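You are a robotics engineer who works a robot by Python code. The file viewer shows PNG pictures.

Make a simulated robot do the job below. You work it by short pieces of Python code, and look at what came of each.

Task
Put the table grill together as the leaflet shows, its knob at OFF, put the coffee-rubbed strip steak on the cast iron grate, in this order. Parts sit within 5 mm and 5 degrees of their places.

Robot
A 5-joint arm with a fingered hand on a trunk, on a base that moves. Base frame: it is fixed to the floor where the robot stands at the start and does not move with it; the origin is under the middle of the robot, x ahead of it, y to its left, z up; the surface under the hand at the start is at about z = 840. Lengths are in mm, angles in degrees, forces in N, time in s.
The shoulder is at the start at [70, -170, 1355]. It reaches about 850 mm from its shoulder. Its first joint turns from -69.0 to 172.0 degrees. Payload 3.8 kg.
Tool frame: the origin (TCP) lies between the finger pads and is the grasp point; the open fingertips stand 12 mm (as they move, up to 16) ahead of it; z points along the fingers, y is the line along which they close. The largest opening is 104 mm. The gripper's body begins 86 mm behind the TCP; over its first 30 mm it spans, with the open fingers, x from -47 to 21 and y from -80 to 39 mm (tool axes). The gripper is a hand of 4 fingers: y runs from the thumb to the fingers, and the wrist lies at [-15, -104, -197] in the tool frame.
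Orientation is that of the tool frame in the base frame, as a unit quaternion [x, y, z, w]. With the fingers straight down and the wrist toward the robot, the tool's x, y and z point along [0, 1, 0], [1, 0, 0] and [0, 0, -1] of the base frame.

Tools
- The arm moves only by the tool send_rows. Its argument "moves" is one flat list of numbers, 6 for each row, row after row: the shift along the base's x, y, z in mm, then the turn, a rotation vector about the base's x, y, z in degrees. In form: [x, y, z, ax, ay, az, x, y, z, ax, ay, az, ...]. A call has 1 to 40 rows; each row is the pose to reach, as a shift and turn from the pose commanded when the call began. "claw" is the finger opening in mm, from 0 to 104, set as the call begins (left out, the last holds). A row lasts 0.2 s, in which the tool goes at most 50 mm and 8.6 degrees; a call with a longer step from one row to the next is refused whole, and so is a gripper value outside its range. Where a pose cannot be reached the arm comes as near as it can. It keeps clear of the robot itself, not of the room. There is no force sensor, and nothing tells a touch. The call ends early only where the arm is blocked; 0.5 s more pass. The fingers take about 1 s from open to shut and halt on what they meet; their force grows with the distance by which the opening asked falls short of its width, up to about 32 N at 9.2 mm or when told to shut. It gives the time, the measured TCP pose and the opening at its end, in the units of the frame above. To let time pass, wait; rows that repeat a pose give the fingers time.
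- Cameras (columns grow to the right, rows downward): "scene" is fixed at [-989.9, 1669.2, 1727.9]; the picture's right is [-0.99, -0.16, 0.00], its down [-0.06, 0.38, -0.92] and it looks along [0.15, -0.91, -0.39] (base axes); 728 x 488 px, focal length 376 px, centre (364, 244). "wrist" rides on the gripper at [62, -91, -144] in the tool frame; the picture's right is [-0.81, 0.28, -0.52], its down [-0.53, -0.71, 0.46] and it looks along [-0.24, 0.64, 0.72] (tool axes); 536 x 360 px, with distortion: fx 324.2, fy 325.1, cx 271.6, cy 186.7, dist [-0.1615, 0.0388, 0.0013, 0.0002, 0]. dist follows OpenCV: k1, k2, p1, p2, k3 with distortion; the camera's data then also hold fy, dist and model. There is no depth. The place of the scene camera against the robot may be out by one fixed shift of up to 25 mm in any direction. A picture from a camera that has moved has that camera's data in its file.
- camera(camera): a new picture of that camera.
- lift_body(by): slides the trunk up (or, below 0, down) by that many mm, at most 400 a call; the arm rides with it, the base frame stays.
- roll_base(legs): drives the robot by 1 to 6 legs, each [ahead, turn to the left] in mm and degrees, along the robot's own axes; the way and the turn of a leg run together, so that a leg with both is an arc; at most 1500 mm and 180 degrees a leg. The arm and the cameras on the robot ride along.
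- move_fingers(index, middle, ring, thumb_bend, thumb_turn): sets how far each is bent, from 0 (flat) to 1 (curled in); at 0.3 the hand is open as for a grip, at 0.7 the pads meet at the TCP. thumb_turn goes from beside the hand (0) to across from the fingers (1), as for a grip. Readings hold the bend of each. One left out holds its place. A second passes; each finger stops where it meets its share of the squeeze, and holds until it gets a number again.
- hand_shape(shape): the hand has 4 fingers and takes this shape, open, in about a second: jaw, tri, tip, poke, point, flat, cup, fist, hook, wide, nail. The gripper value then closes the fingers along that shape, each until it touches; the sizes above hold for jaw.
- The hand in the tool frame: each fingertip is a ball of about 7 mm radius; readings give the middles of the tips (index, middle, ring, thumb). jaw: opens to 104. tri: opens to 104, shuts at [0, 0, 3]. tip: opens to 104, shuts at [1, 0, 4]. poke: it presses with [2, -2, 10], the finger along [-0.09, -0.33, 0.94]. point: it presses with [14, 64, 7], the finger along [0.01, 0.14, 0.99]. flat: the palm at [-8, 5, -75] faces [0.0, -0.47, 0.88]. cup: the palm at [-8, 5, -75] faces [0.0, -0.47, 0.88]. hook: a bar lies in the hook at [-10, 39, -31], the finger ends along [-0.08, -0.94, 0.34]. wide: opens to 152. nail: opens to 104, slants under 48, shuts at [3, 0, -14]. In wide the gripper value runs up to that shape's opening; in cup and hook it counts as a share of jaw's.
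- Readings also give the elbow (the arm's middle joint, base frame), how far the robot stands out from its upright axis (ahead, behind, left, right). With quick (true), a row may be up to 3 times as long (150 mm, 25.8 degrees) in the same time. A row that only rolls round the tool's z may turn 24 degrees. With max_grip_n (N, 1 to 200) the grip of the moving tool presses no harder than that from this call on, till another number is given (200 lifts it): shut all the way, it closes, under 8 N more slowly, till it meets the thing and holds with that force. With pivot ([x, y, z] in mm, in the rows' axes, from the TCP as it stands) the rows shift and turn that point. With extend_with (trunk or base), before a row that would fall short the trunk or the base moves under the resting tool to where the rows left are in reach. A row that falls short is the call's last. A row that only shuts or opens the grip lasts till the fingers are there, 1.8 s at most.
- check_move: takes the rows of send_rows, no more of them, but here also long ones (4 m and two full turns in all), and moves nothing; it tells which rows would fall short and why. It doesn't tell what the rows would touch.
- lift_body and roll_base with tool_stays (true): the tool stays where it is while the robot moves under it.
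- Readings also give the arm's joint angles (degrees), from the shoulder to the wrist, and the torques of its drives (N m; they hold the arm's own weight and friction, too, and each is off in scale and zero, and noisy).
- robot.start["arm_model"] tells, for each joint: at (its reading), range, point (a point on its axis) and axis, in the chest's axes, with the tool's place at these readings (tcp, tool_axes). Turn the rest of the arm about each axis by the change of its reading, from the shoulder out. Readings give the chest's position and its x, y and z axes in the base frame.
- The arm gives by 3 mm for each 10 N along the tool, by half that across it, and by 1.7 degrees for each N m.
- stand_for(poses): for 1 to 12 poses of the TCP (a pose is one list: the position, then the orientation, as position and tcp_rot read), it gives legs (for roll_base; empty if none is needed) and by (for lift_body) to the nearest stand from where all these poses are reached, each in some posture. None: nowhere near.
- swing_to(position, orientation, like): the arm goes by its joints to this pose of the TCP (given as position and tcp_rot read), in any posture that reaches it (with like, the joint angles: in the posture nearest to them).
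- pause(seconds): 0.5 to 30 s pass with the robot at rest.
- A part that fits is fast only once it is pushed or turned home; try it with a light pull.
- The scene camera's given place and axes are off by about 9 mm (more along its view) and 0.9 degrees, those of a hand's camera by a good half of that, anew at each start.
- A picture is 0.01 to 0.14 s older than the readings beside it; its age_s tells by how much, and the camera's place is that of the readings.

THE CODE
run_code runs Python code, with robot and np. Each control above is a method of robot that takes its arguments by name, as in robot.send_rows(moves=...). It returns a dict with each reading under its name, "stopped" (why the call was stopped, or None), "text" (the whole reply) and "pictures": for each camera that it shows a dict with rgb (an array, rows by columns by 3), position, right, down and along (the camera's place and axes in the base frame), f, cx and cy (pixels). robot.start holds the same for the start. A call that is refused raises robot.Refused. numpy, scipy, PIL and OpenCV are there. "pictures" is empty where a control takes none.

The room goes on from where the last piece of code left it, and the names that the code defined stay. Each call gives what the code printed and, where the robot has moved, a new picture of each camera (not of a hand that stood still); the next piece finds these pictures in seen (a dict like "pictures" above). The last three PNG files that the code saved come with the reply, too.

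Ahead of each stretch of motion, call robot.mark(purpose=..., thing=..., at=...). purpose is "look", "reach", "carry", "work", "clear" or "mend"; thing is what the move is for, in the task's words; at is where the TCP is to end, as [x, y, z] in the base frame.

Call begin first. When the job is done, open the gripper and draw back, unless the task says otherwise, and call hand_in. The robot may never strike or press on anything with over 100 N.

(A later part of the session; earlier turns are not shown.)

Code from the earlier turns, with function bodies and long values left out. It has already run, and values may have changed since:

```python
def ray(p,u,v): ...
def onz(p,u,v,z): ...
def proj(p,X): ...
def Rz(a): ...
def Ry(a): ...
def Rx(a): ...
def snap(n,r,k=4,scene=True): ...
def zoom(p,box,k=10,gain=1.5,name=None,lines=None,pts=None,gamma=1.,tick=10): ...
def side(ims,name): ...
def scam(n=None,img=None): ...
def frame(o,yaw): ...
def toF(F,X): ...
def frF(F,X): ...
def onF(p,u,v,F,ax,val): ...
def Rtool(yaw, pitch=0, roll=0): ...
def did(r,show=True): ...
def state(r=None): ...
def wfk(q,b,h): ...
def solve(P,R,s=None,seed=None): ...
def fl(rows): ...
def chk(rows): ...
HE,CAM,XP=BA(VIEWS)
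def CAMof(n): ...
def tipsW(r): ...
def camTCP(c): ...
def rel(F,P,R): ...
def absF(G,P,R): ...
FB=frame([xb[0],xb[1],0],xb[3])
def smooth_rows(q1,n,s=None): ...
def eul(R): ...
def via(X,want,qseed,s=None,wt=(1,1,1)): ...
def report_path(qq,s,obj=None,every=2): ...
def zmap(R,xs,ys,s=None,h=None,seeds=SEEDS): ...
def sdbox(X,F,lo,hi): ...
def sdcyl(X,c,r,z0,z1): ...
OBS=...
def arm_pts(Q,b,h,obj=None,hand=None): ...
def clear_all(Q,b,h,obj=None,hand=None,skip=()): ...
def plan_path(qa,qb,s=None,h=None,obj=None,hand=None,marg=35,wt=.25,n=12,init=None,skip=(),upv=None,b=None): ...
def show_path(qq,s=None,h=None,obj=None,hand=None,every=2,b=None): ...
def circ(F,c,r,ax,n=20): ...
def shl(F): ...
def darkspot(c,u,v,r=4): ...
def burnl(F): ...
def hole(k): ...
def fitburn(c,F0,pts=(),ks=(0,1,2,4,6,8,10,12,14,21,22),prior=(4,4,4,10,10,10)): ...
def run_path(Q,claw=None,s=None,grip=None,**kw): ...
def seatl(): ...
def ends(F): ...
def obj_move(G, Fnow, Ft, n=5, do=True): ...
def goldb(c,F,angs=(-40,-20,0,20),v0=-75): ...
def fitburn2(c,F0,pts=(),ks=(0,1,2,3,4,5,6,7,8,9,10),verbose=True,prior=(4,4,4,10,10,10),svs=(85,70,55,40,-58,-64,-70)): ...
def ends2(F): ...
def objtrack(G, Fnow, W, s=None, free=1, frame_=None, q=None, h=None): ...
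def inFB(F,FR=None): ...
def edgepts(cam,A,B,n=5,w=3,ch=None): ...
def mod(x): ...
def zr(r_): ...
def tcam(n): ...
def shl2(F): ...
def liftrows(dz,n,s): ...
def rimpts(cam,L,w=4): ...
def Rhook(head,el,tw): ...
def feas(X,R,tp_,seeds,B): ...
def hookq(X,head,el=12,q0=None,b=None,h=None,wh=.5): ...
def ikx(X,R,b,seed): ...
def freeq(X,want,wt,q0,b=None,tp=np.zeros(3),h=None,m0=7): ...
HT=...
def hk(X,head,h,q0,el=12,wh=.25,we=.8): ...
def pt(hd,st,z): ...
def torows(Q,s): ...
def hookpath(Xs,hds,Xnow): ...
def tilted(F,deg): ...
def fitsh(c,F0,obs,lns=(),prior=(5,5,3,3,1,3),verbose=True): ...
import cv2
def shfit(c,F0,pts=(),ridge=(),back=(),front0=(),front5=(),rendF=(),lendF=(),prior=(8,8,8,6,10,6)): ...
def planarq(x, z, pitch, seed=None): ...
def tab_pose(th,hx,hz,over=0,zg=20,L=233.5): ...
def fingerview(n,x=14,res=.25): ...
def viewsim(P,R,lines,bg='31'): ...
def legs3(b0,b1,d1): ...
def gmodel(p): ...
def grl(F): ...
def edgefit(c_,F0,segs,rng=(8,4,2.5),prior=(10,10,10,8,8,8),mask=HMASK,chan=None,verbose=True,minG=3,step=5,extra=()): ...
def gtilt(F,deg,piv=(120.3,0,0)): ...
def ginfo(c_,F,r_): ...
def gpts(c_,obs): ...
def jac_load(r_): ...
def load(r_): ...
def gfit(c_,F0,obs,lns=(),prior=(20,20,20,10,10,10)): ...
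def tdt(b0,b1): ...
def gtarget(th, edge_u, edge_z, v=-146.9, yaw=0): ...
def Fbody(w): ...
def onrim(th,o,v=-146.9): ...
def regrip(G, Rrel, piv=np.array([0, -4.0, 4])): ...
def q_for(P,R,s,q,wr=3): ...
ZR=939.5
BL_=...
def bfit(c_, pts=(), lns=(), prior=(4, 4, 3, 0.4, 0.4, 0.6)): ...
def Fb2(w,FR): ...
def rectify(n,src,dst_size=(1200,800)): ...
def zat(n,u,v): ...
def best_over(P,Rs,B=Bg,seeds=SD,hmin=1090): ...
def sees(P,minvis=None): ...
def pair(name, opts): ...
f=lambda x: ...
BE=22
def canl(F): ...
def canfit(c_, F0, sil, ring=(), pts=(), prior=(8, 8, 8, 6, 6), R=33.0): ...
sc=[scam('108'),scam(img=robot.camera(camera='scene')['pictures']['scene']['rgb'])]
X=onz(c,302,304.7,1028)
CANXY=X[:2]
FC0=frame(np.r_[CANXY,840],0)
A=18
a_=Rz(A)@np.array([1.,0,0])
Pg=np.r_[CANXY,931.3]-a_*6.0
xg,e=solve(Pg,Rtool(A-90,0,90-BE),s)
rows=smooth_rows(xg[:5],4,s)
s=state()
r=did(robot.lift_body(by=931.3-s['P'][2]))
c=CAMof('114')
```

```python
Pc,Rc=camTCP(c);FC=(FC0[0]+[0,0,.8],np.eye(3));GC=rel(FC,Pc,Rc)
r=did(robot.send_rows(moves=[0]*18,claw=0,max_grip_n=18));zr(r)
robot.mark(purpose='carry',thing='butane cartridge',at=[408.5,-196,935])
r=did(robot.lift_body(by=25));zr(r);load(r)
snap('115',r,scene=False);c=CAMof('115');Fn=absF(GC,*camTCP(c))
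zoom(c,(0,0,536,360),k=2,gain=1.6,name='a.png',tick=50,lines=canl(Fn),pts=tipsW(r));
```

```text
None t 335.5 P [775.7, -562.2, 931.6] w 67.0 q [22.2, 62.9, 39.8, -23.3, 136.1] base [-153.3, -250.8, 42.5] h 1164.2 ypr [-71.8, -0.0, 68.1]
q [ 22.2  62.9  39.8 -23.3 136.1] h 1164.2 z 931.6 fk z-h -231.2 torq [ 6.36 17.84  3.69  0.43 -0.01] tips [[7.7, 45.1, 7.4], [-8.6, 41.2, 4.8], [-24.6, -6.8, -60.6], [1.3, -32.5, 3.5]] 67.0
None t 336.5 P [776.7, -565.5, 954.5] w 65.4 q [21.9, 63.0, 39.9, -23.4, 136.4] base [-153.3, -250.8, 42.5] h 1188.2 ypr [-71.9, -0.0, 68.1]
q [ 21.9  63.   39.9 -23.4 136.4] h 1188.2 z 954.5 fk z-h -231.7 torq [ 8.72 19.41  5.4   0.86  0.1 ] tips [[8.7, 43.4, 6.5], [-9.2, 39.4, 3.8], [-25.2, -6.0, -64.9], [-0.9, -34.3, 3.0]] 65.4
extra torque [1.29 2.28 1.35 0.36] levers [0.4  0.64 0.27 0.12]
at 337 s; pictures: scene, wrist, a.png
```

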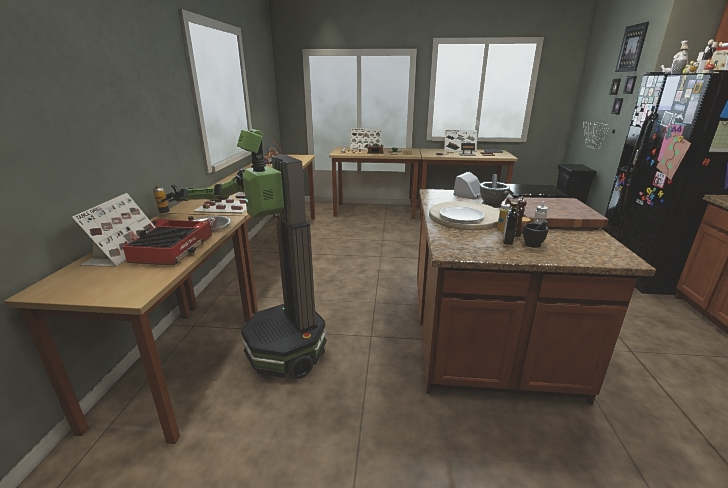

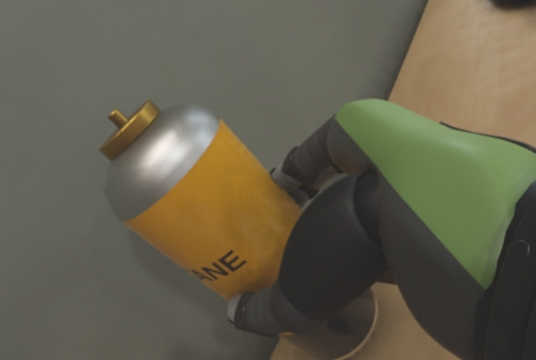

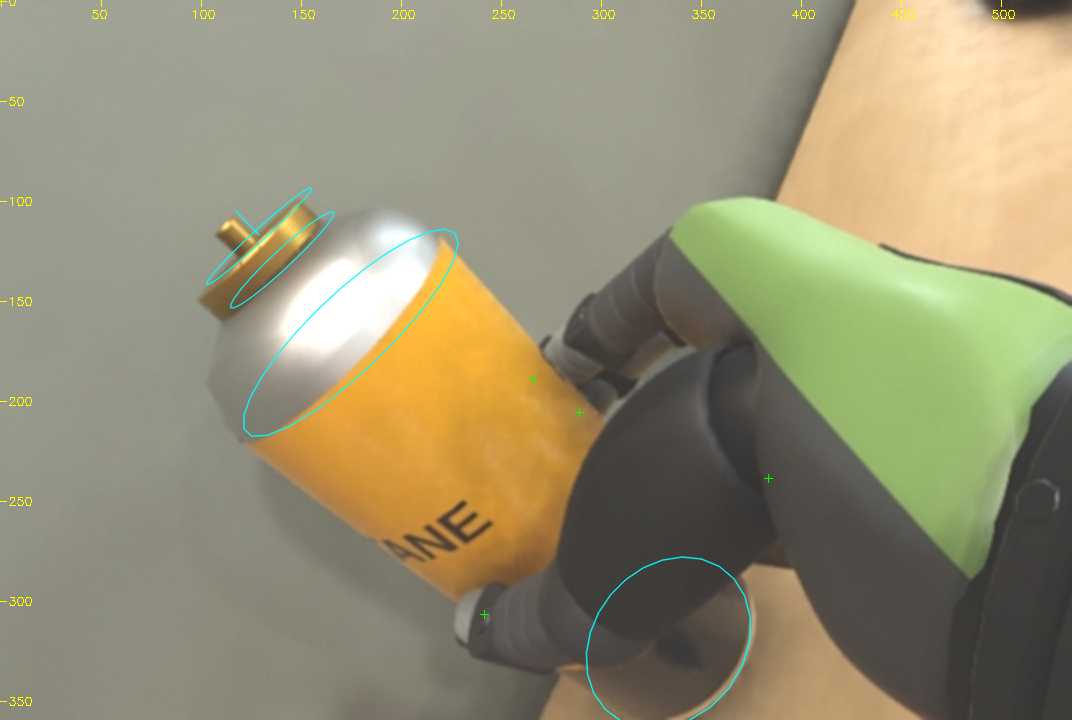

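```python
from scipy.ndimage import map_coordinates,gaussian_filter
def canauto(c_,F0,rng=(7,3.5,2),mask=None):
    # outline of the yellow barrel, the shoulder ring and the brass parts, found by colour
    im=gaussian_filter(c_['rgb'].astype(float),(.7,.7,0));g=(im[...,0]-im[...,2])/(im.sum(2)+30)*300;F=F0
    for R_ in rng:
        sil=[];ring=[];o=toF(F,c_['position']);rho=np.hypot(o[0],o[1]);ph=np.arctan2(o[1],o[0]);da=np.arccos(33/rho)
        def find(X,Xt,inside):
            p0,p1,pi=proj(c_,frF(F,np.array([X,Xt,inside])));d=(p1-p0)/np.linalg.norm(p1-p0);nn=np.array([d[1],-d[0]]);nn*=np.sign(nn@(pi-p0))
            if not(3<p0[0]<532 and 3<p0[1]<356) or (mask is not None and mask[int(p0[1]),int(p0[0])]): return
            ss=np.arange(-R_,R_+.01,.25);pr=np.mean([map_coordinates(g,(p0[None]+ss[:,None]*nn+k*d)[:,::-1].T,order=1,mode='nearest') for k in(-1,0,1)],0);gr=np.gradient(pr,.25);i=np.argmax(gr)
            if gr[i]>6 and 0<i<len(ss)-1: return p0+nn*ss[i]
        for sg in(1,-1):
            a=ph+sg*da
            for z in np.arange(60,157,6.):
                p=find((33*np.cos(a),33*np.sin(a),z),(33*np.cos(a),33*np.sin(a),z+1),(0,0,z))
                if p is not None: sil.append(p)
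        for a in ph+np.linspace(-.8,.8,13)*da:
            p=find((33*np.cos(a),33*np.sin(a),160.5),(33*np.cos(a+.02),33*np.sin(a+.02),160.5),(33*np.cos(a),33*np.sin(a),150))
            if p is not None: ring.append((33,160.5,*p))
        import io,contextlib
        with contextlib.redirect_stdout(io.StringIO()) as so_: F=canfit(c_,F,sil,ring,CANPTS,prior=(10,10,10,8,8))
    print(len(sil),len(ring),so_.getvalue()[:400]);return F
HM2=np.zeros((360,536),np.uint8);cv2.fillPoly(HM2,[np.array([(220,300),(240,283),(268,275),(280,232),(300,205),(262,178),(290,138),(328,108),(360,92),(536,130),(536,360),(220,360)])],1)
CANPTS=[((0,0,195),113.5,112.8)]
FC115=canauto(c,Fn,mask=HM2);Pc,Rc=camTCP(c);GC=rel(FC115,Pc,Rc);print(GC[0],GC[1][:,2],toF(FC115,np.array(r['fingertips'])@Rc.T+Pc))
zoom(c,(80,80,400,360),k=3,gain=1.6,name='a.png',tick=20,lines=canl(FC115));
```

```text
18 13 can [ 774.73 -565.86  861.99] axis [0.07 0.01 1.  ] res [ 1.2 -0.2 -0.2  0.1  0.1  0.1  0.4 -0.7 -0.3  0.3  0.9 -0.6  0.   0.   0.6  0.6  0.6  0.3 -1.  -0.6 -0.3 -0.7 -0.3  0.4  0.7  1.1  0.3  0.3 -0.  -0.7 -1.1 -0.8 -0.6]

[-85.93   0.87  32.96] [ 0.95  0.01 -0.31] [[ 17.29 -38.31  98.47]
 [  8.32 -37.18  82.29]
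 [-72.61 -15.93  88.24]
 [-12.95  33.47  89.87]]
at 337 s; pictures: a.png
```

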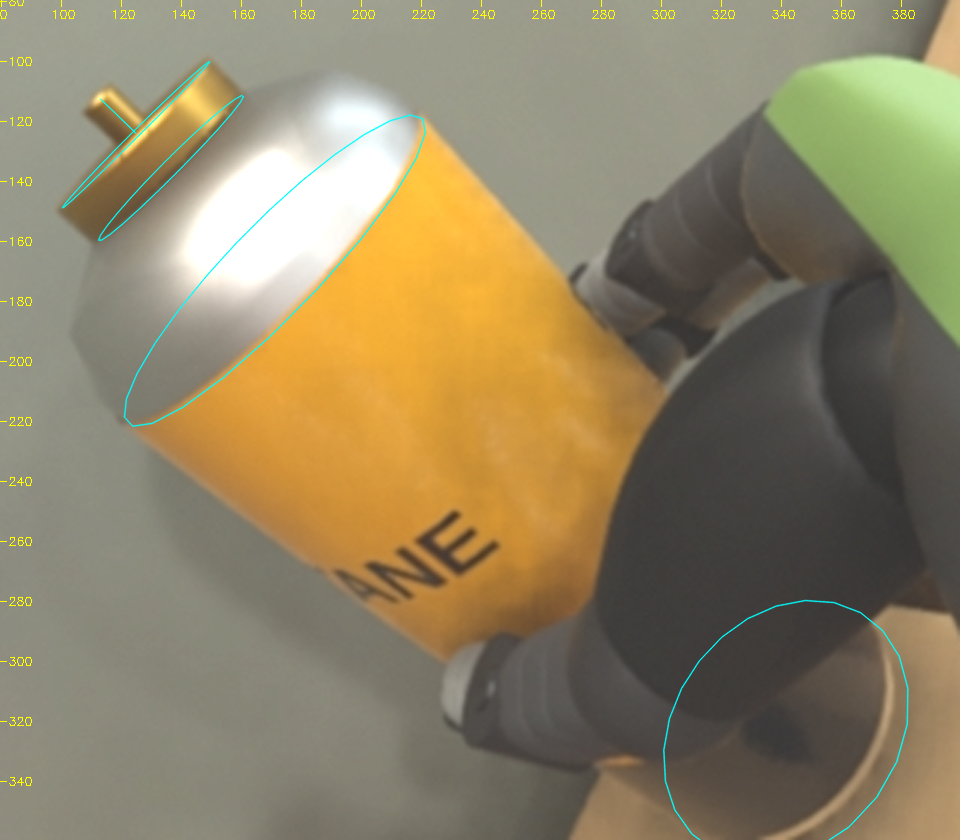

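```python
def can_tool(GC,u0,v,z,pitch=0,yaw=0,tilt=0,FR=None):
    # tool pose that lays the can along -u with its bottom centre at (u0,v,z)
    FR=FR or FB;ax=GC[1][:,2];yv=np.array([0,1.,0]);yv=yv-ax*(ax@yv);yv/=np.linalg.norm(yv);Mt=np.c_[ax,yv,np.cross(ax,yv)]
    Rw=FR[1]@Rz(yaw)@Ry(tilt)@Rx(pitch);aw=Rw@np.array([-1.,0,0]);yw=Rw@np.array([0,1.,0]);R=np.c_[aw,yw,np.cross(aw,yw)]@Mt.T
    return frF(FR,(u0,v,z))-R@GC[0],R
s=state();Pt,Rt=can_tool(GC,-11,-342,935);print(Pt,eul(Rt));xt,e=solve(Pt,Rt,s,seed=np.array([-44,111,120,-13,61,1266.]));print(xt,e)
t_=np.radians(np.arange(0,360,45));objC=frF(GC,np.vstack([np.c_[33*np.cos(t_),33*np.sin(t_),t_*0+z] for z in(0,55,110,165)]+[[[0,0,195]]]))
H=xt[5]+85;del OBS['can']
Q,cost=plan_path(s['q'],xt[:5],s,h=H,hand=HT,obj=objC,wt=.02,n=10,marg=40);print(H,cost);show_path(Q,s,h=H,obj=objC,hand=HT,every=1)
for q_ in Q[::2]: print((wfk(q_,s['b'],H)[1]@GC[1][:,2]).round(2))
```

```text
[ 405.88 -197.55  939.42] [ 92.84  -0.   -18.23]
[ -44.94  113.2   117.83   -8.51   63.94 1276.07] 8.112861099276071e-13
1361.0713800073056 486.77537365931266
0 [ 21.9  63.   39.9 -23.4 136.4] [ 776.86 -564.6  1129.34] [-71.93   0.01  68.1 ] {'wall': 33}
1 [  9.58  65.35  49.82 -20.79 129.73] [ 758.71 -529.59 1109.5 ] [-58.79  11.93  58.94] {'table': 143, 'wall': 46}
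2 [ -0.79  68.38  59.   -18.64 122.74] [ 735.61 -490.93 1092.78] [-43.5   20.59  47.9 ] {'table': 128, 'wall': 70}
3 [ -9.72  72.03  67.6  -16.82 115.57] [ 707.98 -450.19 1078.25] [-26.22  25.9   35.37] {'table': 119, 'wall': 100}
4 [-17.49  76.3   75.71 -15.25 108.28] [ 676.12 -408.58 1065.4 ] [-7.7  27.8  22.35] {'table': 115, 'leaf': 108, 'wall': 116}
5 [-24.25  81.16  83.39 -13.87 100.93] [ 640.25 -367.12 1054.03] [10.88 26.58 10.2 ] {'table': 114, 'body': 147, 'leaf': 79, 'wall': 136}
6 [-30.09  86.57  90.71 -12.66  93.55] [ 600.55 -326.76 1044.16] [28.66 22.92  0.01] {'table': 114, 'body': 92, 'leaf': 84}
7 [-35.06  92.5   97.73 -11.56  86.14] [ 557.14 -288.46 1036.04] [45.4  17.71 -7.78] {'table': 116, 'body': 63, 'leaf': 79}
8 [-39.18  98.92 104.53 -10.53  78.73] [ 510.16 -253.26 1030.03] [ 61.37  11.74 -13.24] {'table': 118, 'body': 45, 'leaf': 62}
9 [-42.48 105.81 111.19  -9.54  71.33] [ 459.76 -222.24 1026.63] [ 77.03   5.67 -16.62] {'table': 120, 'body': 40, 'leaf': 87}
10 [-44.94 113.2  117.83  -8.51  63.94] [ 406.05 -196.65 1026.4 ] [ 92.84  -0.02 -18.21] {'table': 122, 'body': 40, 'leaf': 130, 'tab': 148}
[0.06 0.01 1.  ]
[0.05 0.51 0.86]
[-0.19  0.79  0.58]
[-0.56  0.78  0.29]
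[-0.88  0.47  0.09]
[-1.   -0.04  0.  ]
at 337 s; pictures: none, as the robot has not moved
```

```python
r=did(robot.lift_body(by=H-s['h']));assert r['width']>60,r['width']
s=state();r=run_path(Q,s=s,astep=6,step=34,jstep=8);zr(r);load(r)
snap('116',r);c=CAMof('116');Fn=absF(GC,*camTCP(c));print(toF(FB,frF(Fn,[(0,0,0),(0,0,195)])))
BAY=[frF(FB,[(-209,-294,ZR),(-110,-294,ZR),(-8,-294,ZR)]),frF(FB,[(-209,-390,ZR),(-110,-390,ZR),(-8,-390,ZR)]),frF(FB,[(-209,-294,ZR),(-209,-390,ZR)]),frF(FB,[(-8,-294,ZR),(-8,-390,ZR)])]
zoom(c,(0,0,536,360),k=2,gain=1.6,name='a.png',tick=50,lines=canl(Fn)+BAY);
```

```text
None t 339.1 P [776.0, -564.2, 1127.0] w 65.6 q [22.0, 62.9, 39.8, -23.4, 136.2] base [-153.3, -250.8, 42.5] h 1360.9 ypr [-71.9, -0.0, 68.1]
None t 345.7 P [403.8, -194.3, 1027.8] w 64.3 q [-45.0, 113.7, 117.7, -8.2, 64.6] base [-153.3, -250.8, 42.5] h 1361.5 ypr [92.9, -0.1, -17.7]
31 rows; joint miss [-0.06  0.5  -0.13  0.31  0.66] tips [[7.6, 45.3, 7.3], [-8.7, 41.4, 4.5], [-25.0, -3.8, -66.1], [0.0, -31.2, 3.1]]
q [-45.  113.7 117.7  -8.2  64.6] h 1361.5 z 1027.8 fk z-h -334.1 torq [9.75 9.65 0.03 0.08 0.07] tips [[7.6, 45.3, 7.3], [-8.7, 41.4, 4.5], [-25.0, -3.8, -66.1], [0.0, -31.2, 3.1]] 64.3
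extra torque [ 1.38  0.51 -0.53  0.07] levers [ 0.38  0.12 -0.01 -0.01]
[[ -12.93 -339.53 1022.09]
 [-207.93 -339.47 1023.46]]
at 346 s; pictures: scene, wrist, a.png
```

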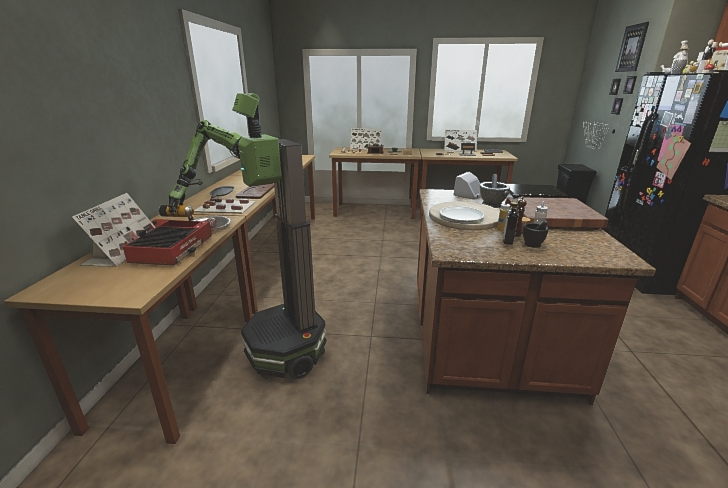

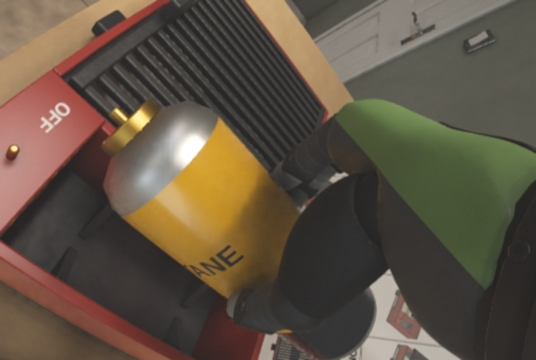

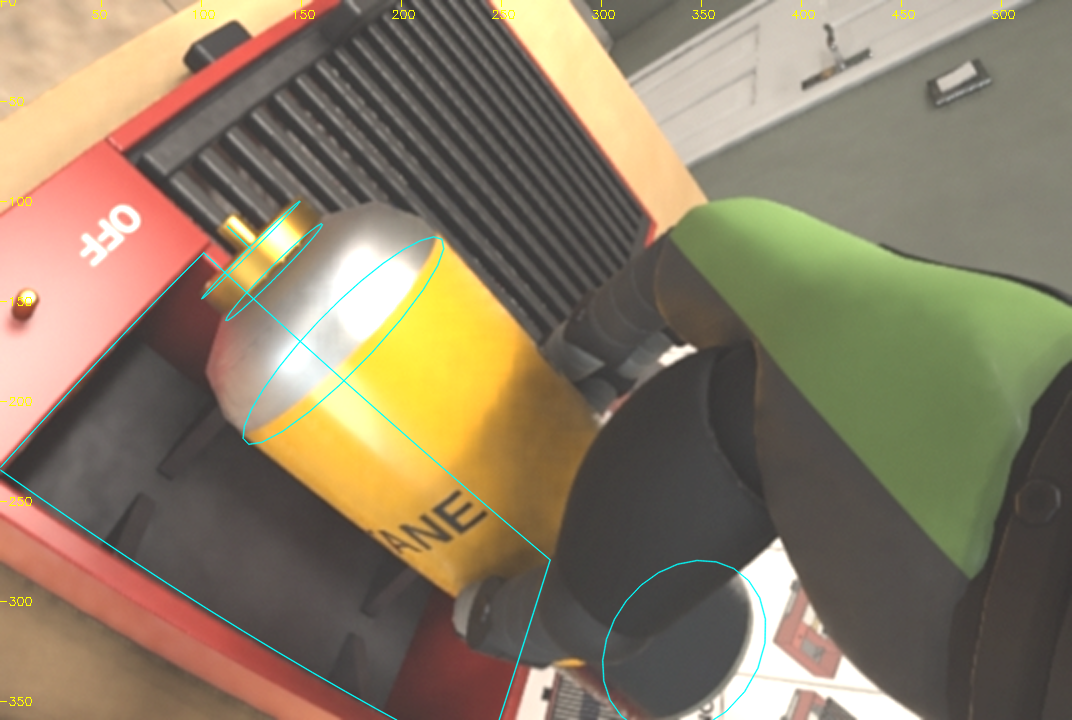

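```python
CANPTS=[((0,0,195),112.3,111)]
FC116=canauto(c,Fn,mask=HM2);Pc,Rc=camTCP(c);GC=rel(FC116,Pc,Rc);print(GC[0],GC[1][:,2],toF(FB,frF(FC116,[(0,0,0),(0,0,195)])))
side([zoom(c,(0,55,130,255),k=5,gain=1.5),zoom(c,(0,135,30,170),k=16,gain=1.3)],'a.png')
side([zoom(c,(0,225,280,360),k=4,gain=2.2,tick=20)],'b.png')
side([zoom(c,(300,270,400,360),k=7,gain=2,lines=canl(FC116)),zoom(c,(300,80,345,130),k=10,gain=1.6)],'c.png')
```

```text
17 12 can [ 494.32 -191.84 1024.4 ] axis [-1.   -0.03 -0.01] res [-0.2  0.4  0.4  0.4  0.4  0.7  0.2 -0.1 -0.  -0.  -1.5  0.3  0.3  0.6  0.7  0.4  0.7 -1.7 -1.  -0.7 -0.  -0.  -0.1  0.6  1.6  1.2  0.5 -1.  -2.5 -0.4 -3. ]

[-85.3   -1.16  30.34] [ 0.95  0.02 -0.3 ] [[ -14.31 -341.56 1024.4 ]
 [-209.28 -338.27 1023.25]]
at 346 s; pictures: a.png, b.png, c.png
```

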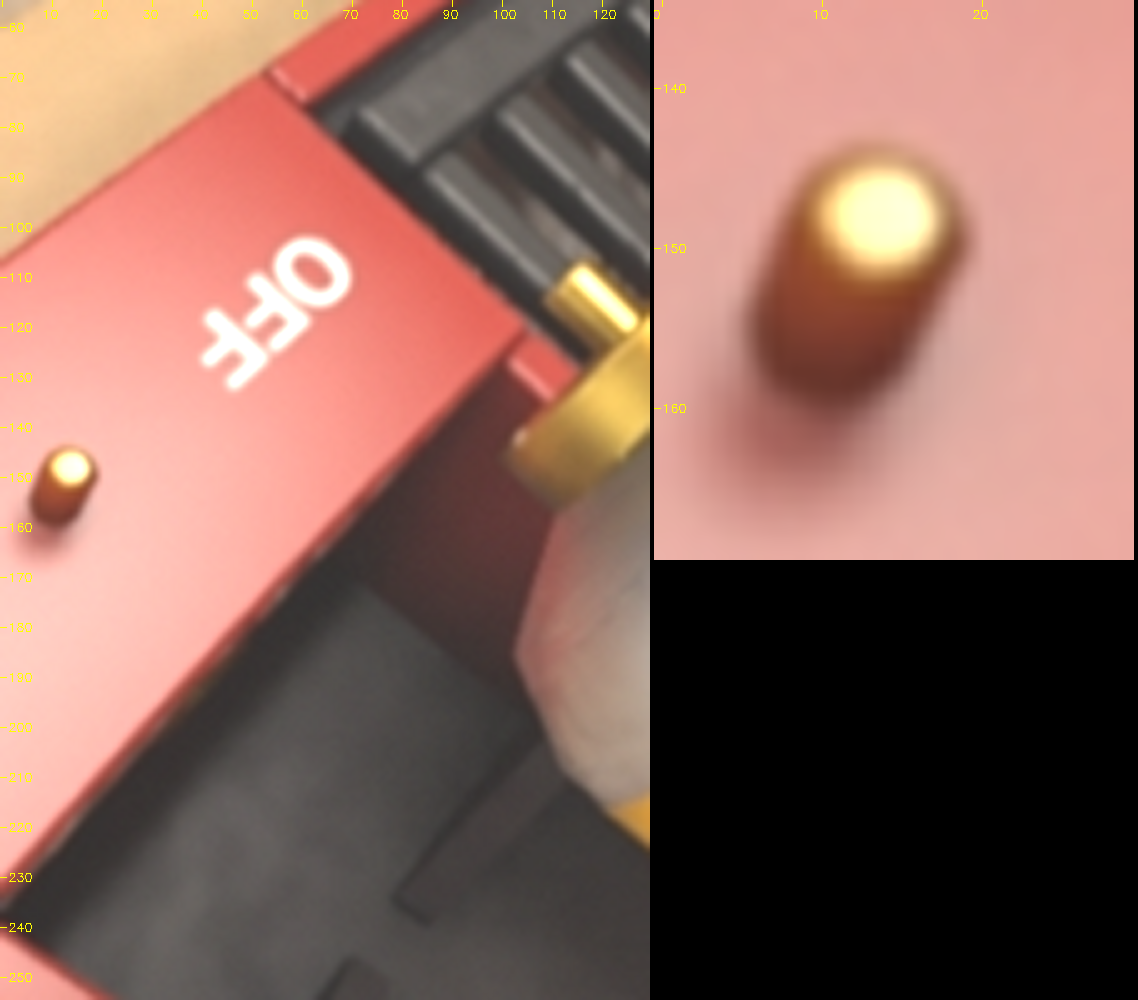

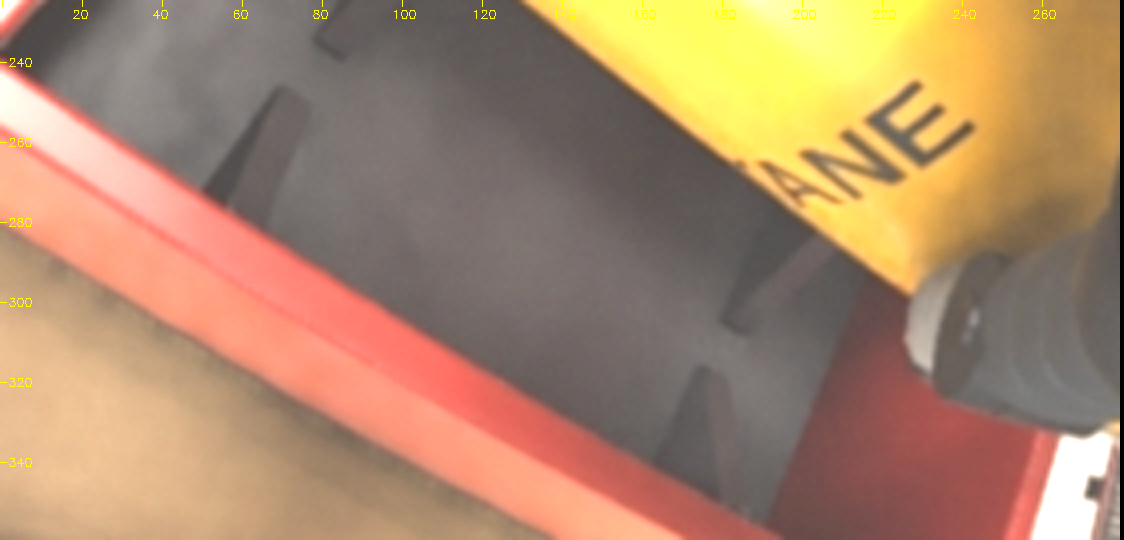

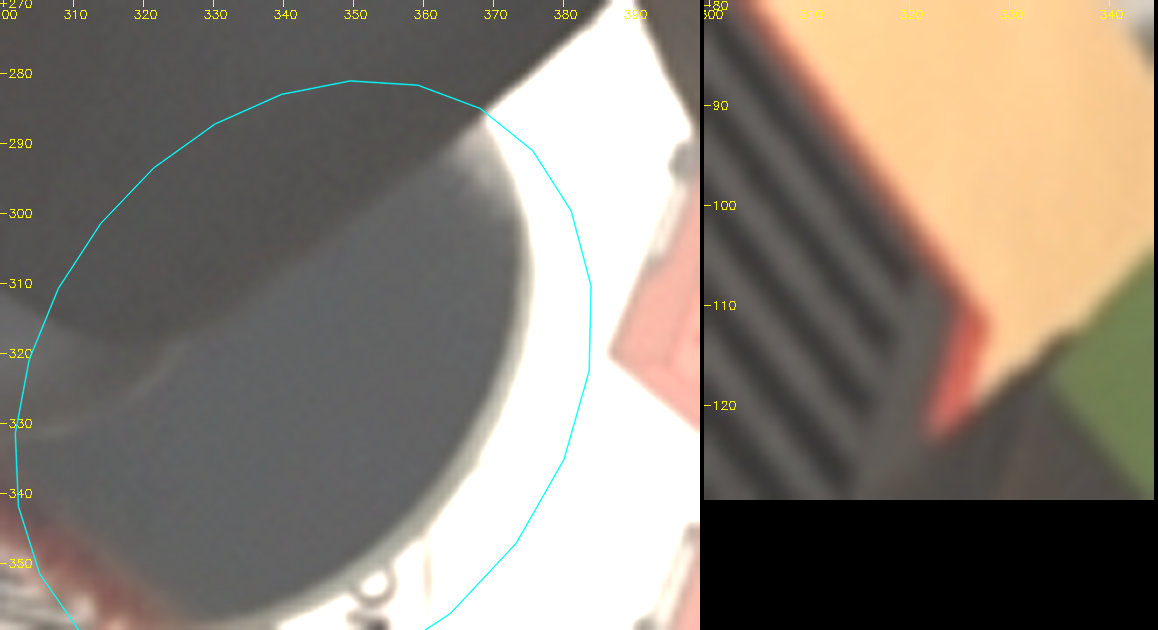

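```python
BL_['Kb']=((-209,-286,ZR),(-209,-398,ZR));BL_['Kl']=((-260,-286,ZR),(-209,-286,ZR))
FBc=bfit(c,[((0,0,ZR),328,111.5),((-209,-286,ZR),104.5,120),((-260,-286,ZR),53.5,67)],[('Kb',0,232.5),('Kb',60,167),('Fo',0,107),('Fo',30,84),('Ri',0,241),('Ri',100,307),('Ri',193,359),('Ro',0,258),('Ro',100,318),('Ro',170,359),('Bi',258.5,332),('Bi',250.5,359),('Bo',264,333),('Bo',257,359)],prior=(4,4,3,.4,.4,.6))
print(toF(FBc,frF(FC116,[(0,0,0),(0,0,195)])))
for p_ in[(369,287),(375.5,310),(368,336),(352,351),(330,358.5)]:
    o,d=ray(c,*p_);o=toF(FC116,o);d=d@FC116[1];t=np.roots([d[:2]@d[:2],2*o[:2]@d[:2],o[:2]@o[:2]-33**2]);print(p_,(o+d*t.real.min()).round(1),np.iscomplex(t).any())
print('stem base',onF(c,10.5,155,FBc,2,ZR),'OFF',onF(c,55,116.5,FBc,2,ZR),'O',onF(c,62,108.5,FBc,2,ZR),'F',onF(c,46,125,FBc,2,ZR))
for z in(946,948,950,952): print(z,onF(c,13.7,148.7,FBc,2,z))
print(onF(c,5.3,155,FBc,2,ZR)-onF(c,15.7,157,FBc,2,ZR))
```

```text
pose [372.1  -56.58 939.64] ypr [2.8, 0.1, 0.0] res [ 0.68  1.24  2.35  0.67 -4.84  1.06  1.06  0.78 -2.55 -1.74  1.74  2.48  1.03 -0.18 -2.65 -0.41 -0.46 -1.07  0.96 -0.17] sd [0.43 0.29 0.62 0.2  0.25 0.15]
body offset [-0.74 -1.29  0.14]
[[ -14.33 -341.03 1024.04]
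 [-209.27 -336.41 1023.34]]
(369, 287) [-24.3 -22.3  19.3] False
(375.5, 310) [-31.2 -10.8  12.8] False
(368, 336) [-32.5   5.7  11.1] False
(352, 351) [-27.7  17.9  12.8] False
(330, 358.5) [-17.9  27.7  16.1] False
stem base [-234.36 -349.49  939.5 ] OFF [-233.72 -311.    939.5 ] O [-234.64 -303.05  939.5 ] F [-233.46 -319.83  939.5 ]
946 [-234.81 -347.91  946.  ]
948 [-234.52 -348.71  948.  ]
950 [-234.23 -349.5   950.  ]
952 [-233.94 -350.3   952.  ]
[-4.7 -3.   0. ]
at 346 s; pictures: none, as the robot has not moved
```

```python
side([zoom(CAM['111'],(270,280,380,360),k=5,gain=2,lines=canl(frame((776.1,-561,840.6),0))),zoom(CAM['114'],(280,275,390,360),k=5,gain=2,lines=canl(FC))],'a.png')
side([zoom(CAM['70'],(105,180,175,270),k=8,gain=1.8,lines=canl(frame((776.4,-561.2,840),0)))],'b.png')
```

```text
at 346 s; pictures: a.png, b.png
```

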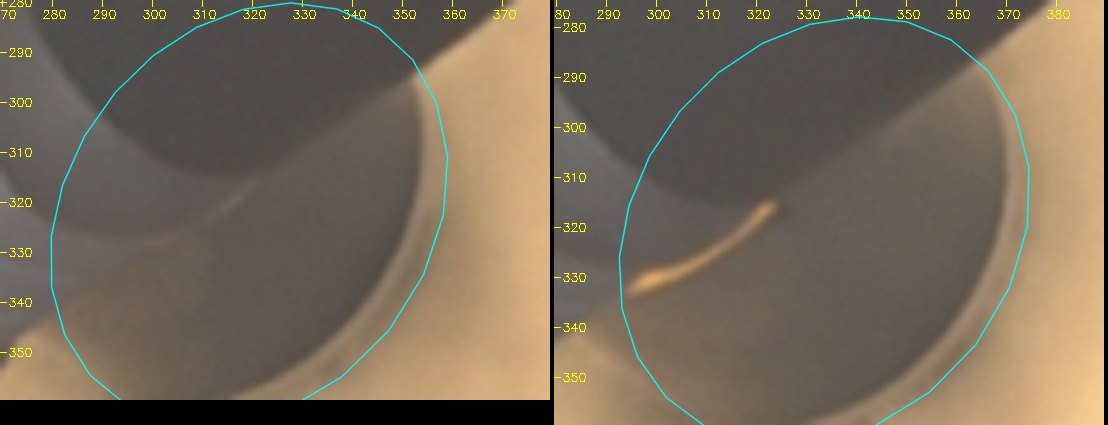

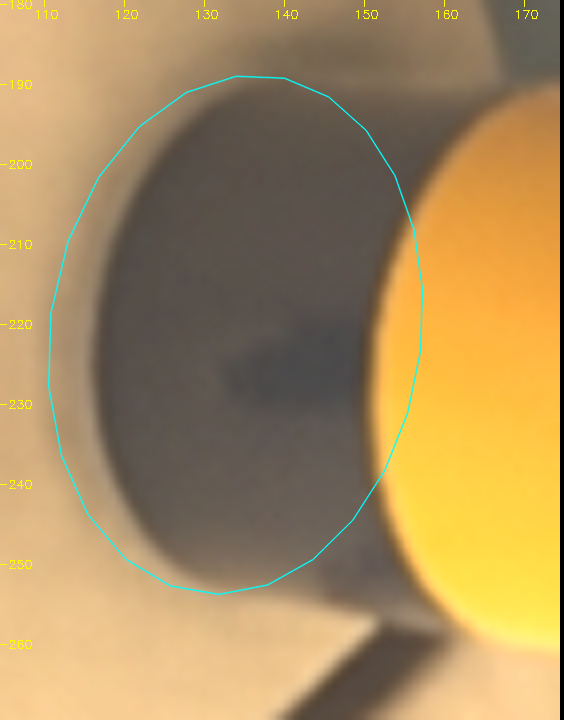

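```python
def ringz(c_,F,p_,r_):
    o,d=ray(c_,*p_);o=toF(F,o);d=d@F[1];t=np.roots([d[:2]@d[:2],2*o[:2]@d[:2],o[:2]@o[:2]-r_**2]);return round(float((o+d*t.real.min())[2]),1)
for r_ in(31.5,32,32.5):
    print(r_,[ringz(CAM['111'],frame((776.1,-561,840.6),0),p_,r_) for p_ in[(354,310),(349,331),(335,349),(318,358)]],[ringz(CAM['114'],FC,p_,r_) for p_ in[(370.3,308),(364,333),(350,349),(332,358)]],[ringz(CAM['70'],frame((776.4,-561.2,840),0),p_,r_) for p_ in[(116,225),(119,207),(120,243)]])
CANRING=[]
_old=canfit
def canfit2(c_,F0,sil,ring=(),pts=(),prior=(8,8,8,6,6),R=33.): return _old(c_,F0,sil,list(ring)+CANRING,pts,prior,R)
canfit=canfit2
CANRING=[(32,5.5,*p_) for p_ in[(373.5,309),(371,324),(365.5,337),(358,345.5),(350,351),(338,356.5)]]
FC116=canauto(c,FC116,mask=HM2);Pc,Rc=camTCP(c);GC=rel(FC116,Pc,Rc);print(GC[0],GC[1][:,2],toF(FBc,frF(FC116,[(0,0,0),(0,0,195)])))
```

```text
31.5 [5.1, 5.1, 5.0, 5.4] [4.0, 4.2, 4.5, 4.4] [5.9, 4.8, 5.1]
32 [6.2, 5.9, 5.8, 6.4] [5.4, 5.0, 5.4, 5.5] [6.4, 5.4, 5.9]
32.5 [7.4, 6.7, 6.6, 7.4] [6.7, 5.9, 6.2, 6.6] [7.0, 6.0, 6.7]
19 13 can [ 493.34 -189.29 1020.28] axis [-1.   -0.04  0.02] res [-1.4  0.9  1.2  1.2  0.9  0.9  0.8  0.4  0.4  0.1  0.7  0.1 -0.3  0.3  0.3  0.6  0.6  0.3  0.3 -1.  -0.3 -0.3  0.  -0.3 -0.3  0.4  1.1  1.1  0.4 -0.7 -1.8 -2.5 -0.5
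 -0.   1.3  0.7 -0.7 -1.7 -2.7 -5. ]

[-83.23   1.44  34.  ] [ 0.95  0.01 -0.32] [[ -15.19 -338.44 1019.93]
 [-210.14 -337.07 1024.17]]
at 346 s; pictures: none, as the robot has not moved
```

```python
s=state();Pc,Rc=camTCP(c);off=s['P']-Pc;offR=s['R']@Rc.T
mid=np.array([-110,-342,ZR]);FBy=(frF(FBc,mid)-Rz(2.65)@mid,Rz(2.65))   # level frame that agrees with the fit at the bay
Pt,Rt=can_tool(GC,-11,-343.8,1022,FR=FBy);print(toF(FBy,Pt),eul(Rt),toF(FBy,np.array(r['fingertips'])@Rt.T+Pt))
xt,e=solve(Pt+off,offR@Rt,s);print(xt,e,xt[:5]-s['q'],'rise',wfk(xt[:5],s['b'],s['h'])[0][2]-s['p'][2])
rows=smooth_rows(xt[:5],3,s);chk(rows)
r=did(robot.send_rows(moves=fl(rows)));s=state()
r=did(robot.lift_body(by=Pt[2]+off[2]-(1022-978)-s['P'][2]));zr(r)
snap('117',r);c=CAMof('117');Fn=absF(GC,*camTCP(c));print(toF(FBy,frF(Fn,[(0,0,0),(0,0,195)])))
zoom(c,(0,0,536,360),k=2,gain=1.6,name='a.png',tick=50,lines=canl(Fn)+[frF(FBy,L_) for L_ in BL_.values()]);
side([zoom(c,(0,20,140,230),k=4,gain=1.5),zoom(c,(150,250,400,360),k=3,gain=2.2)],'b.png')
```

```text
[-100.75 -345.9  1027.13] [ 93.07  -0.   -18.94] [[-105.9  -300.64 1017.76]
 [ -91.37 -304.43 1025.7 ]
 [ -98.53 -349.69 1097.77]
 [ -99.51 -377.09 1024.2 ]]
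[ -45.1   111.89  117.04   -8.19   62.02 1365.82] 1.217062423772059e-13 [-0.1  -1.81 -0.66  0.01 -2.58] rise -4.218554913639537
every row is in reach
None t 347.2 P [410.1, -200.3, 1022.9] w 64.2 q [-45.1, 111.7, 117.0, -8.0, 61.6] base [-153.3, -250.8, 42.5] h 1363.4 ypr [93.3, 0.0, -19.0]
None t 348.3 P [409.2, -200.5, 985.9] w 64.2 q [-45.0, 111.8, 117.0, -8.1, 61.7] base [-153.3, -250.8, 42.5] h 1324.3 ypr [93.3, 0.0, -19.0]
q [-45.  111.8 117.   -8.1  61.7] h 1324.3 z 985.9 fk z-h -337.8 torq [ 8.65  8.91  0.3  -0.02 -0.01] tips [[9.0, 45.5, 7.1], [-8.0, 40.6, 4.2], [-25.0, -3.8, -66.1], [1.3, -31.2, 2.8]] 64.2
[[ -11.06 -343.68  980.44]
 [-206.06 -344.22  979.82]]
at 348 s; pictures: scene, wrist, a.png, b.png
```

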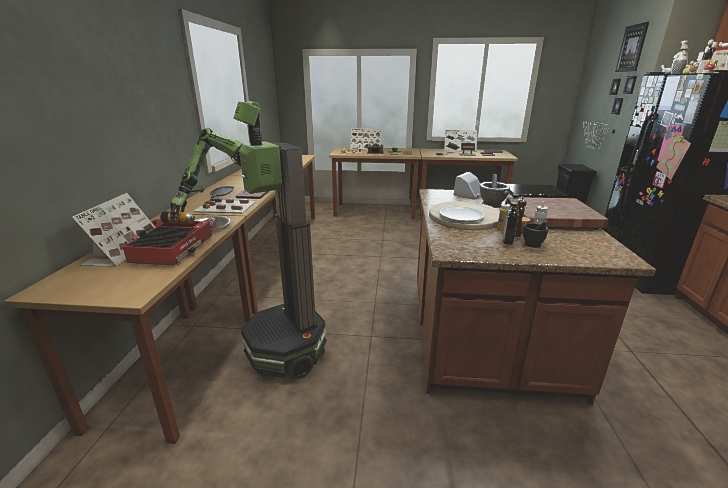

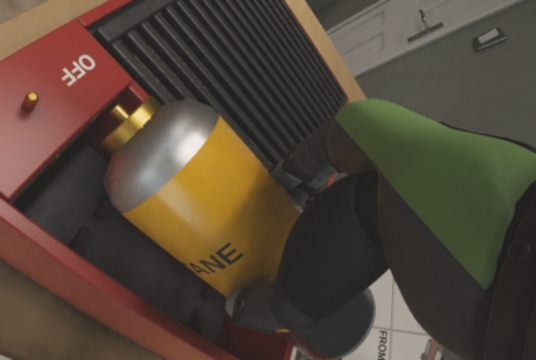

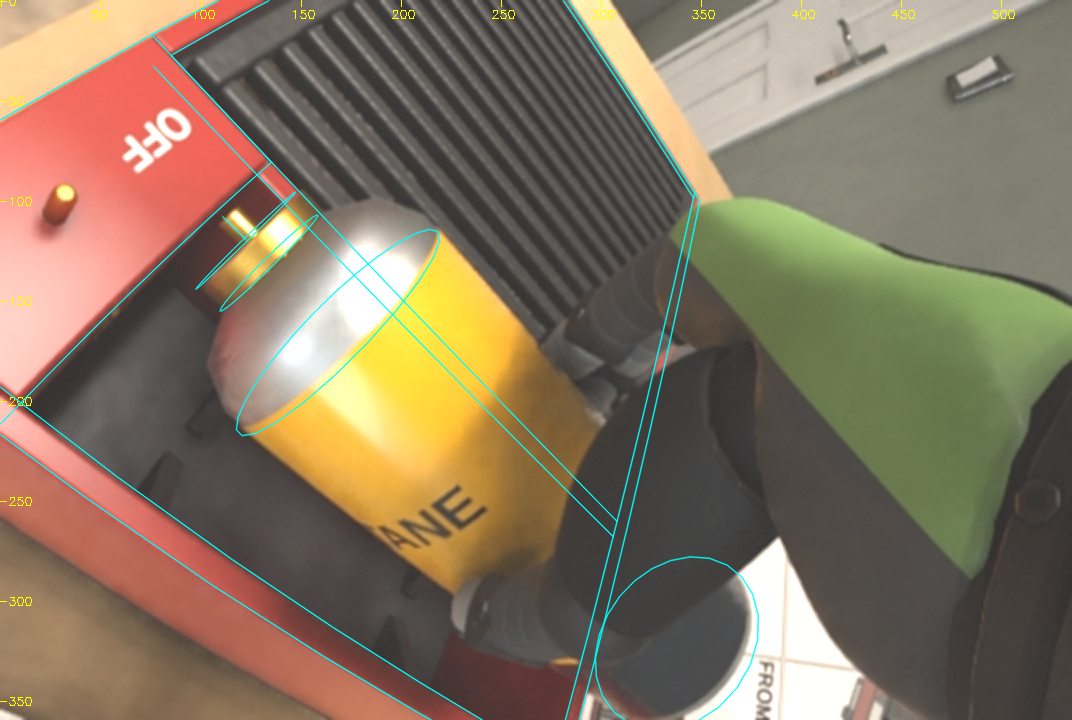

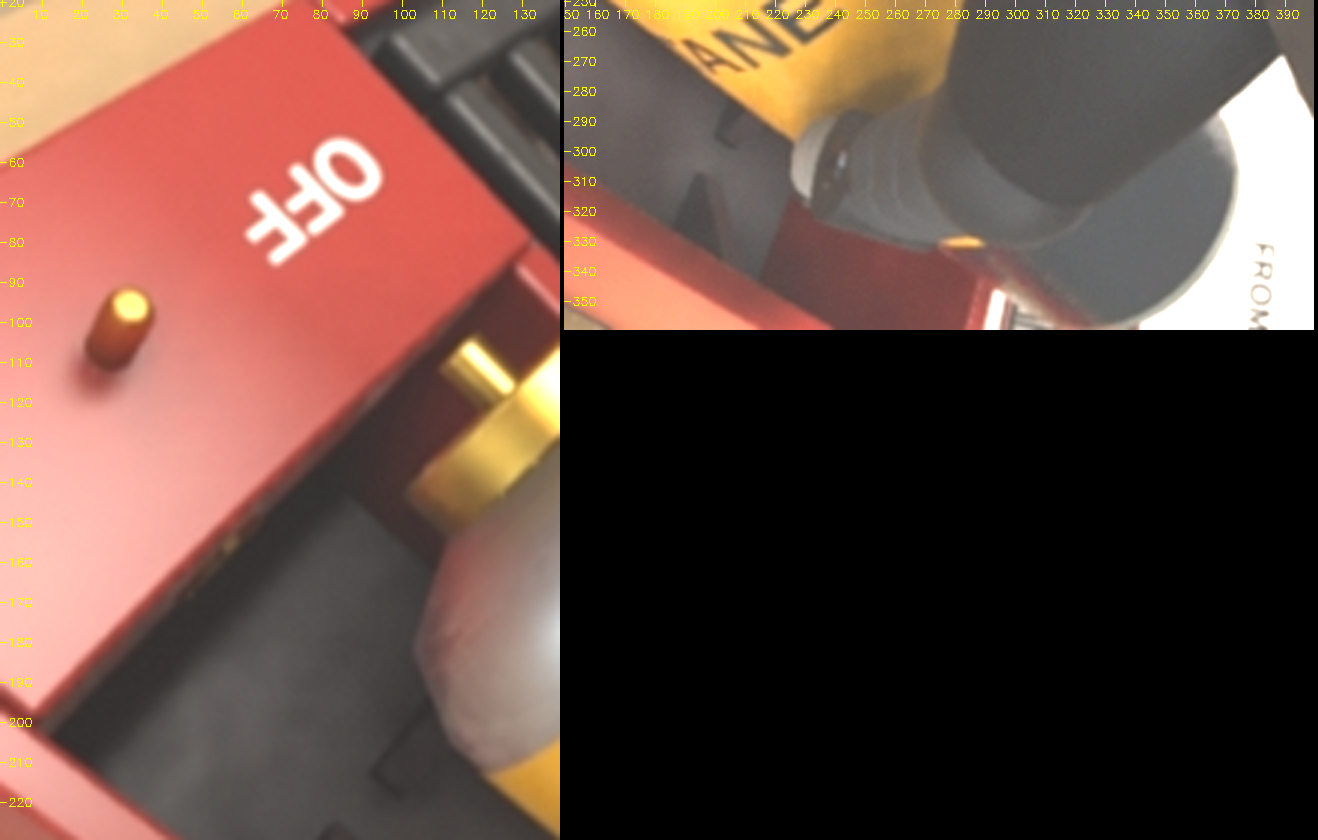

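```python
r=did(robot.lift_body(by=-49));zr(r);load(r)
snap('118',r);c=CAMof('118');Fn=absF(GC,*camTCP(c));print(toF(FBy,frF(Fn,[(0,0,0),(0,0,195)])),toF(FBy,tipsW(r)))
zoom(c,(0,0,536,360),k=2,gain=1.8,name='a.png',tick=50,lines=canl(Fn));zoom(scam('118'),(140,180,225,250),k=12,gain=1.7,name='b.png');
```

```text
None t 349.4 P [408.8, -200.7, 936.2] w 64.4 q [-44.9, 111.4, 117.1, -8.0, 61.4] base [-153.3, -250.8, 42.5] h 1274.8 ypr [93.3, 0.4, -19.1]
q [-44.9 111.4 117.1  -8.   61.4] h 1274.8 z 936.2 fk z-h -338.0 torq [8.54 8.97 0.86 0.23 0.  ] tips [[9.0, 45.5, 7.1], [-8.8, 40.0, 3.8], [-25.0, -3.8, -66.1], [1.3, -31.2, 2.8]] 64.4
extra torque [ 0.48 -0.36  0.19  0.2 ] levers [ 0.38  0.12 -0.   -0.01]
[[ -11.38 -343.47  931.36]
 [-206.38 -344.09  930.51]] [[-107.07 -300.23  926.7 ]
 [ -91.27 -305.6   935.61]
 [ -98.35 -349.95 1006.68]
 [-100.32 -376.89  932.79]]
at 349 s; pictures: scene, wrist, a.png, b.png
```

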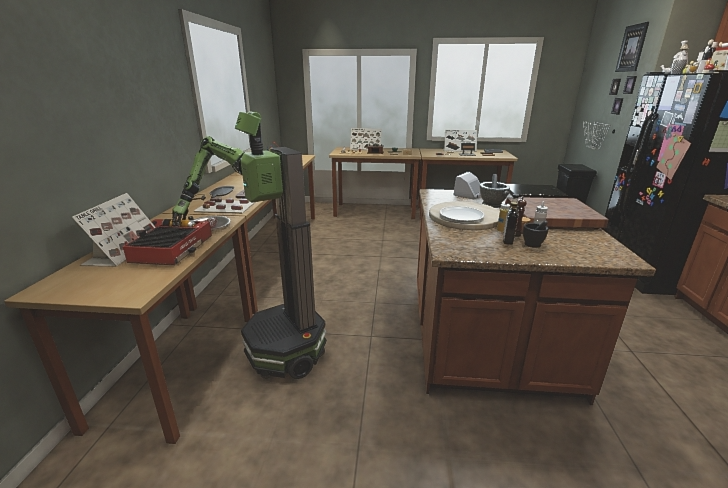

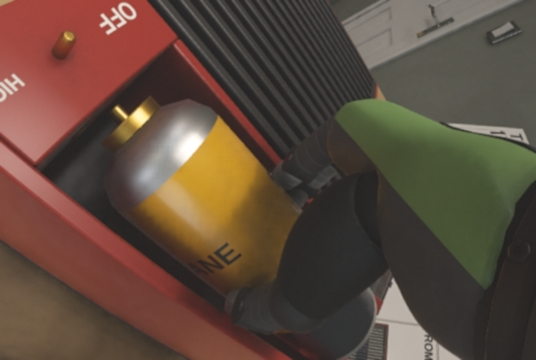

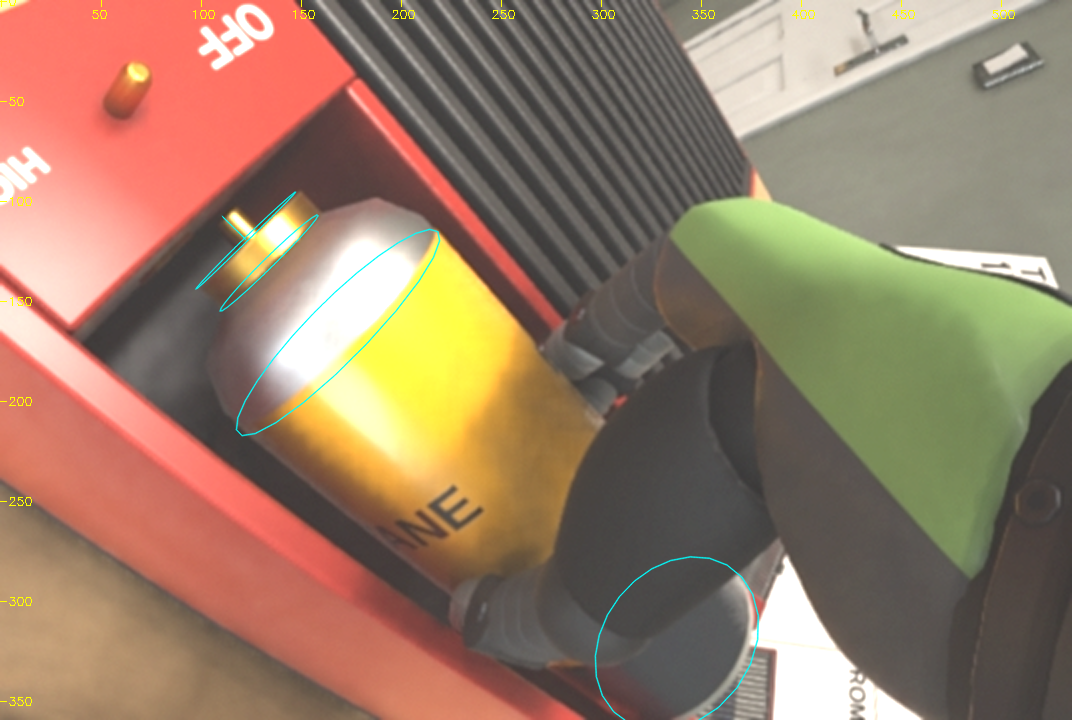

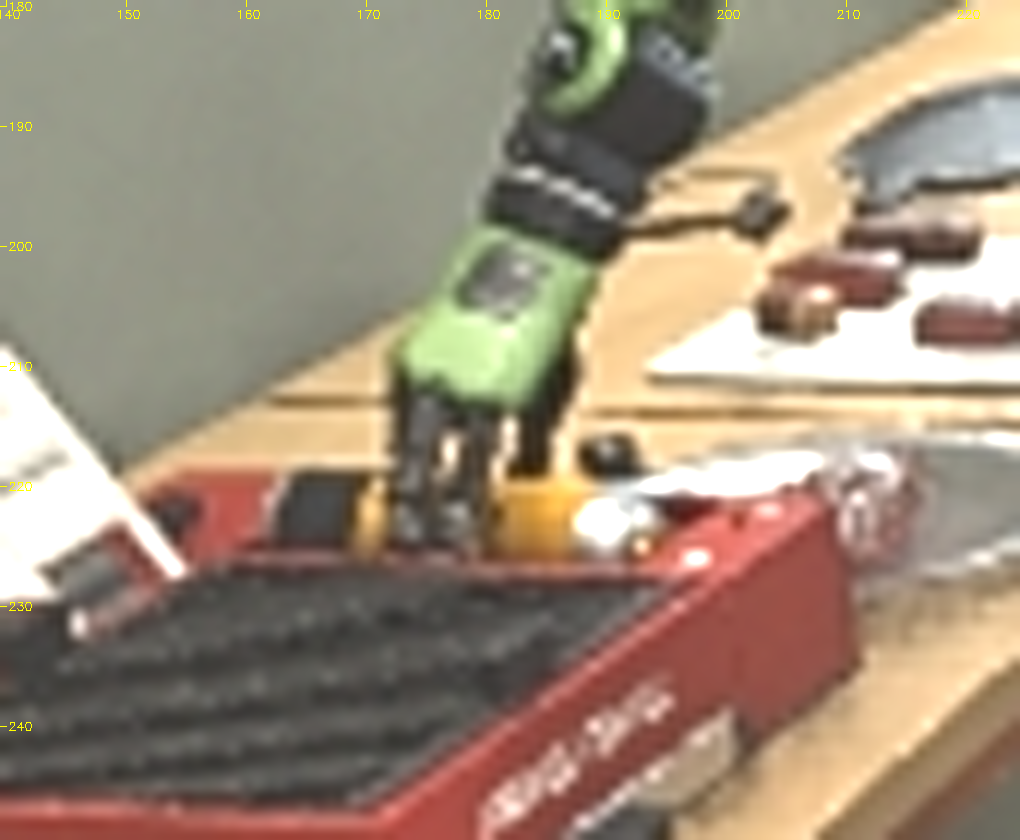

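```python
r=did(robot.lift_body(by=-8));zr(r);load(r)
snap('119',r,scene=False);c=CAMof('119');Fn=absF(GC,*camTCP(c));print(toF(FBy,frF(Fn,[(0,0,0),(0,0,195)])),toF(FBy,tipsW(r)))
zoom(c,(180,150,340,360),k=5,gain=2.2,name='a.png',tick=20);
```

```text
None t 350.1 P [407.9, -199.7, 934.9] w 63.7 q [-43.8, 110.6, 117.3, -7.8, 61.0] base [-153.4, -250.9, 42.5] h 1267.4 ypr [93.4, 1.4, -19.7]
q [-43.8 110.6 117.3  -7.8  61. ] h 1267.4 z 934.9 fk z-h -332.5 torq [1.88 7.98 1.48 0.52 0.  ] tips [[7.6, 43.4, 7.3], [-10.4, 38.6, 3.5], [-25.0, -3.8, -66.1], [1.3, -33.4, 2.5]] 63.7
extra torque [-6.09 -1.55  0.8   0.49] levers [ 0.38  0.12 -0.   -0.  ]
[[ -12.15 -342.11  930.29]
 [-207.13 -342.89  927.45]] [[-106.46 -301.12  926.38]
 [ -90.74 -305.95  935.92]
 [ -99.94 -350.17 1005.31]
 [-101.17 -378.    931.16]]
at 350 s; pictures: scene, wrist, a.png
```

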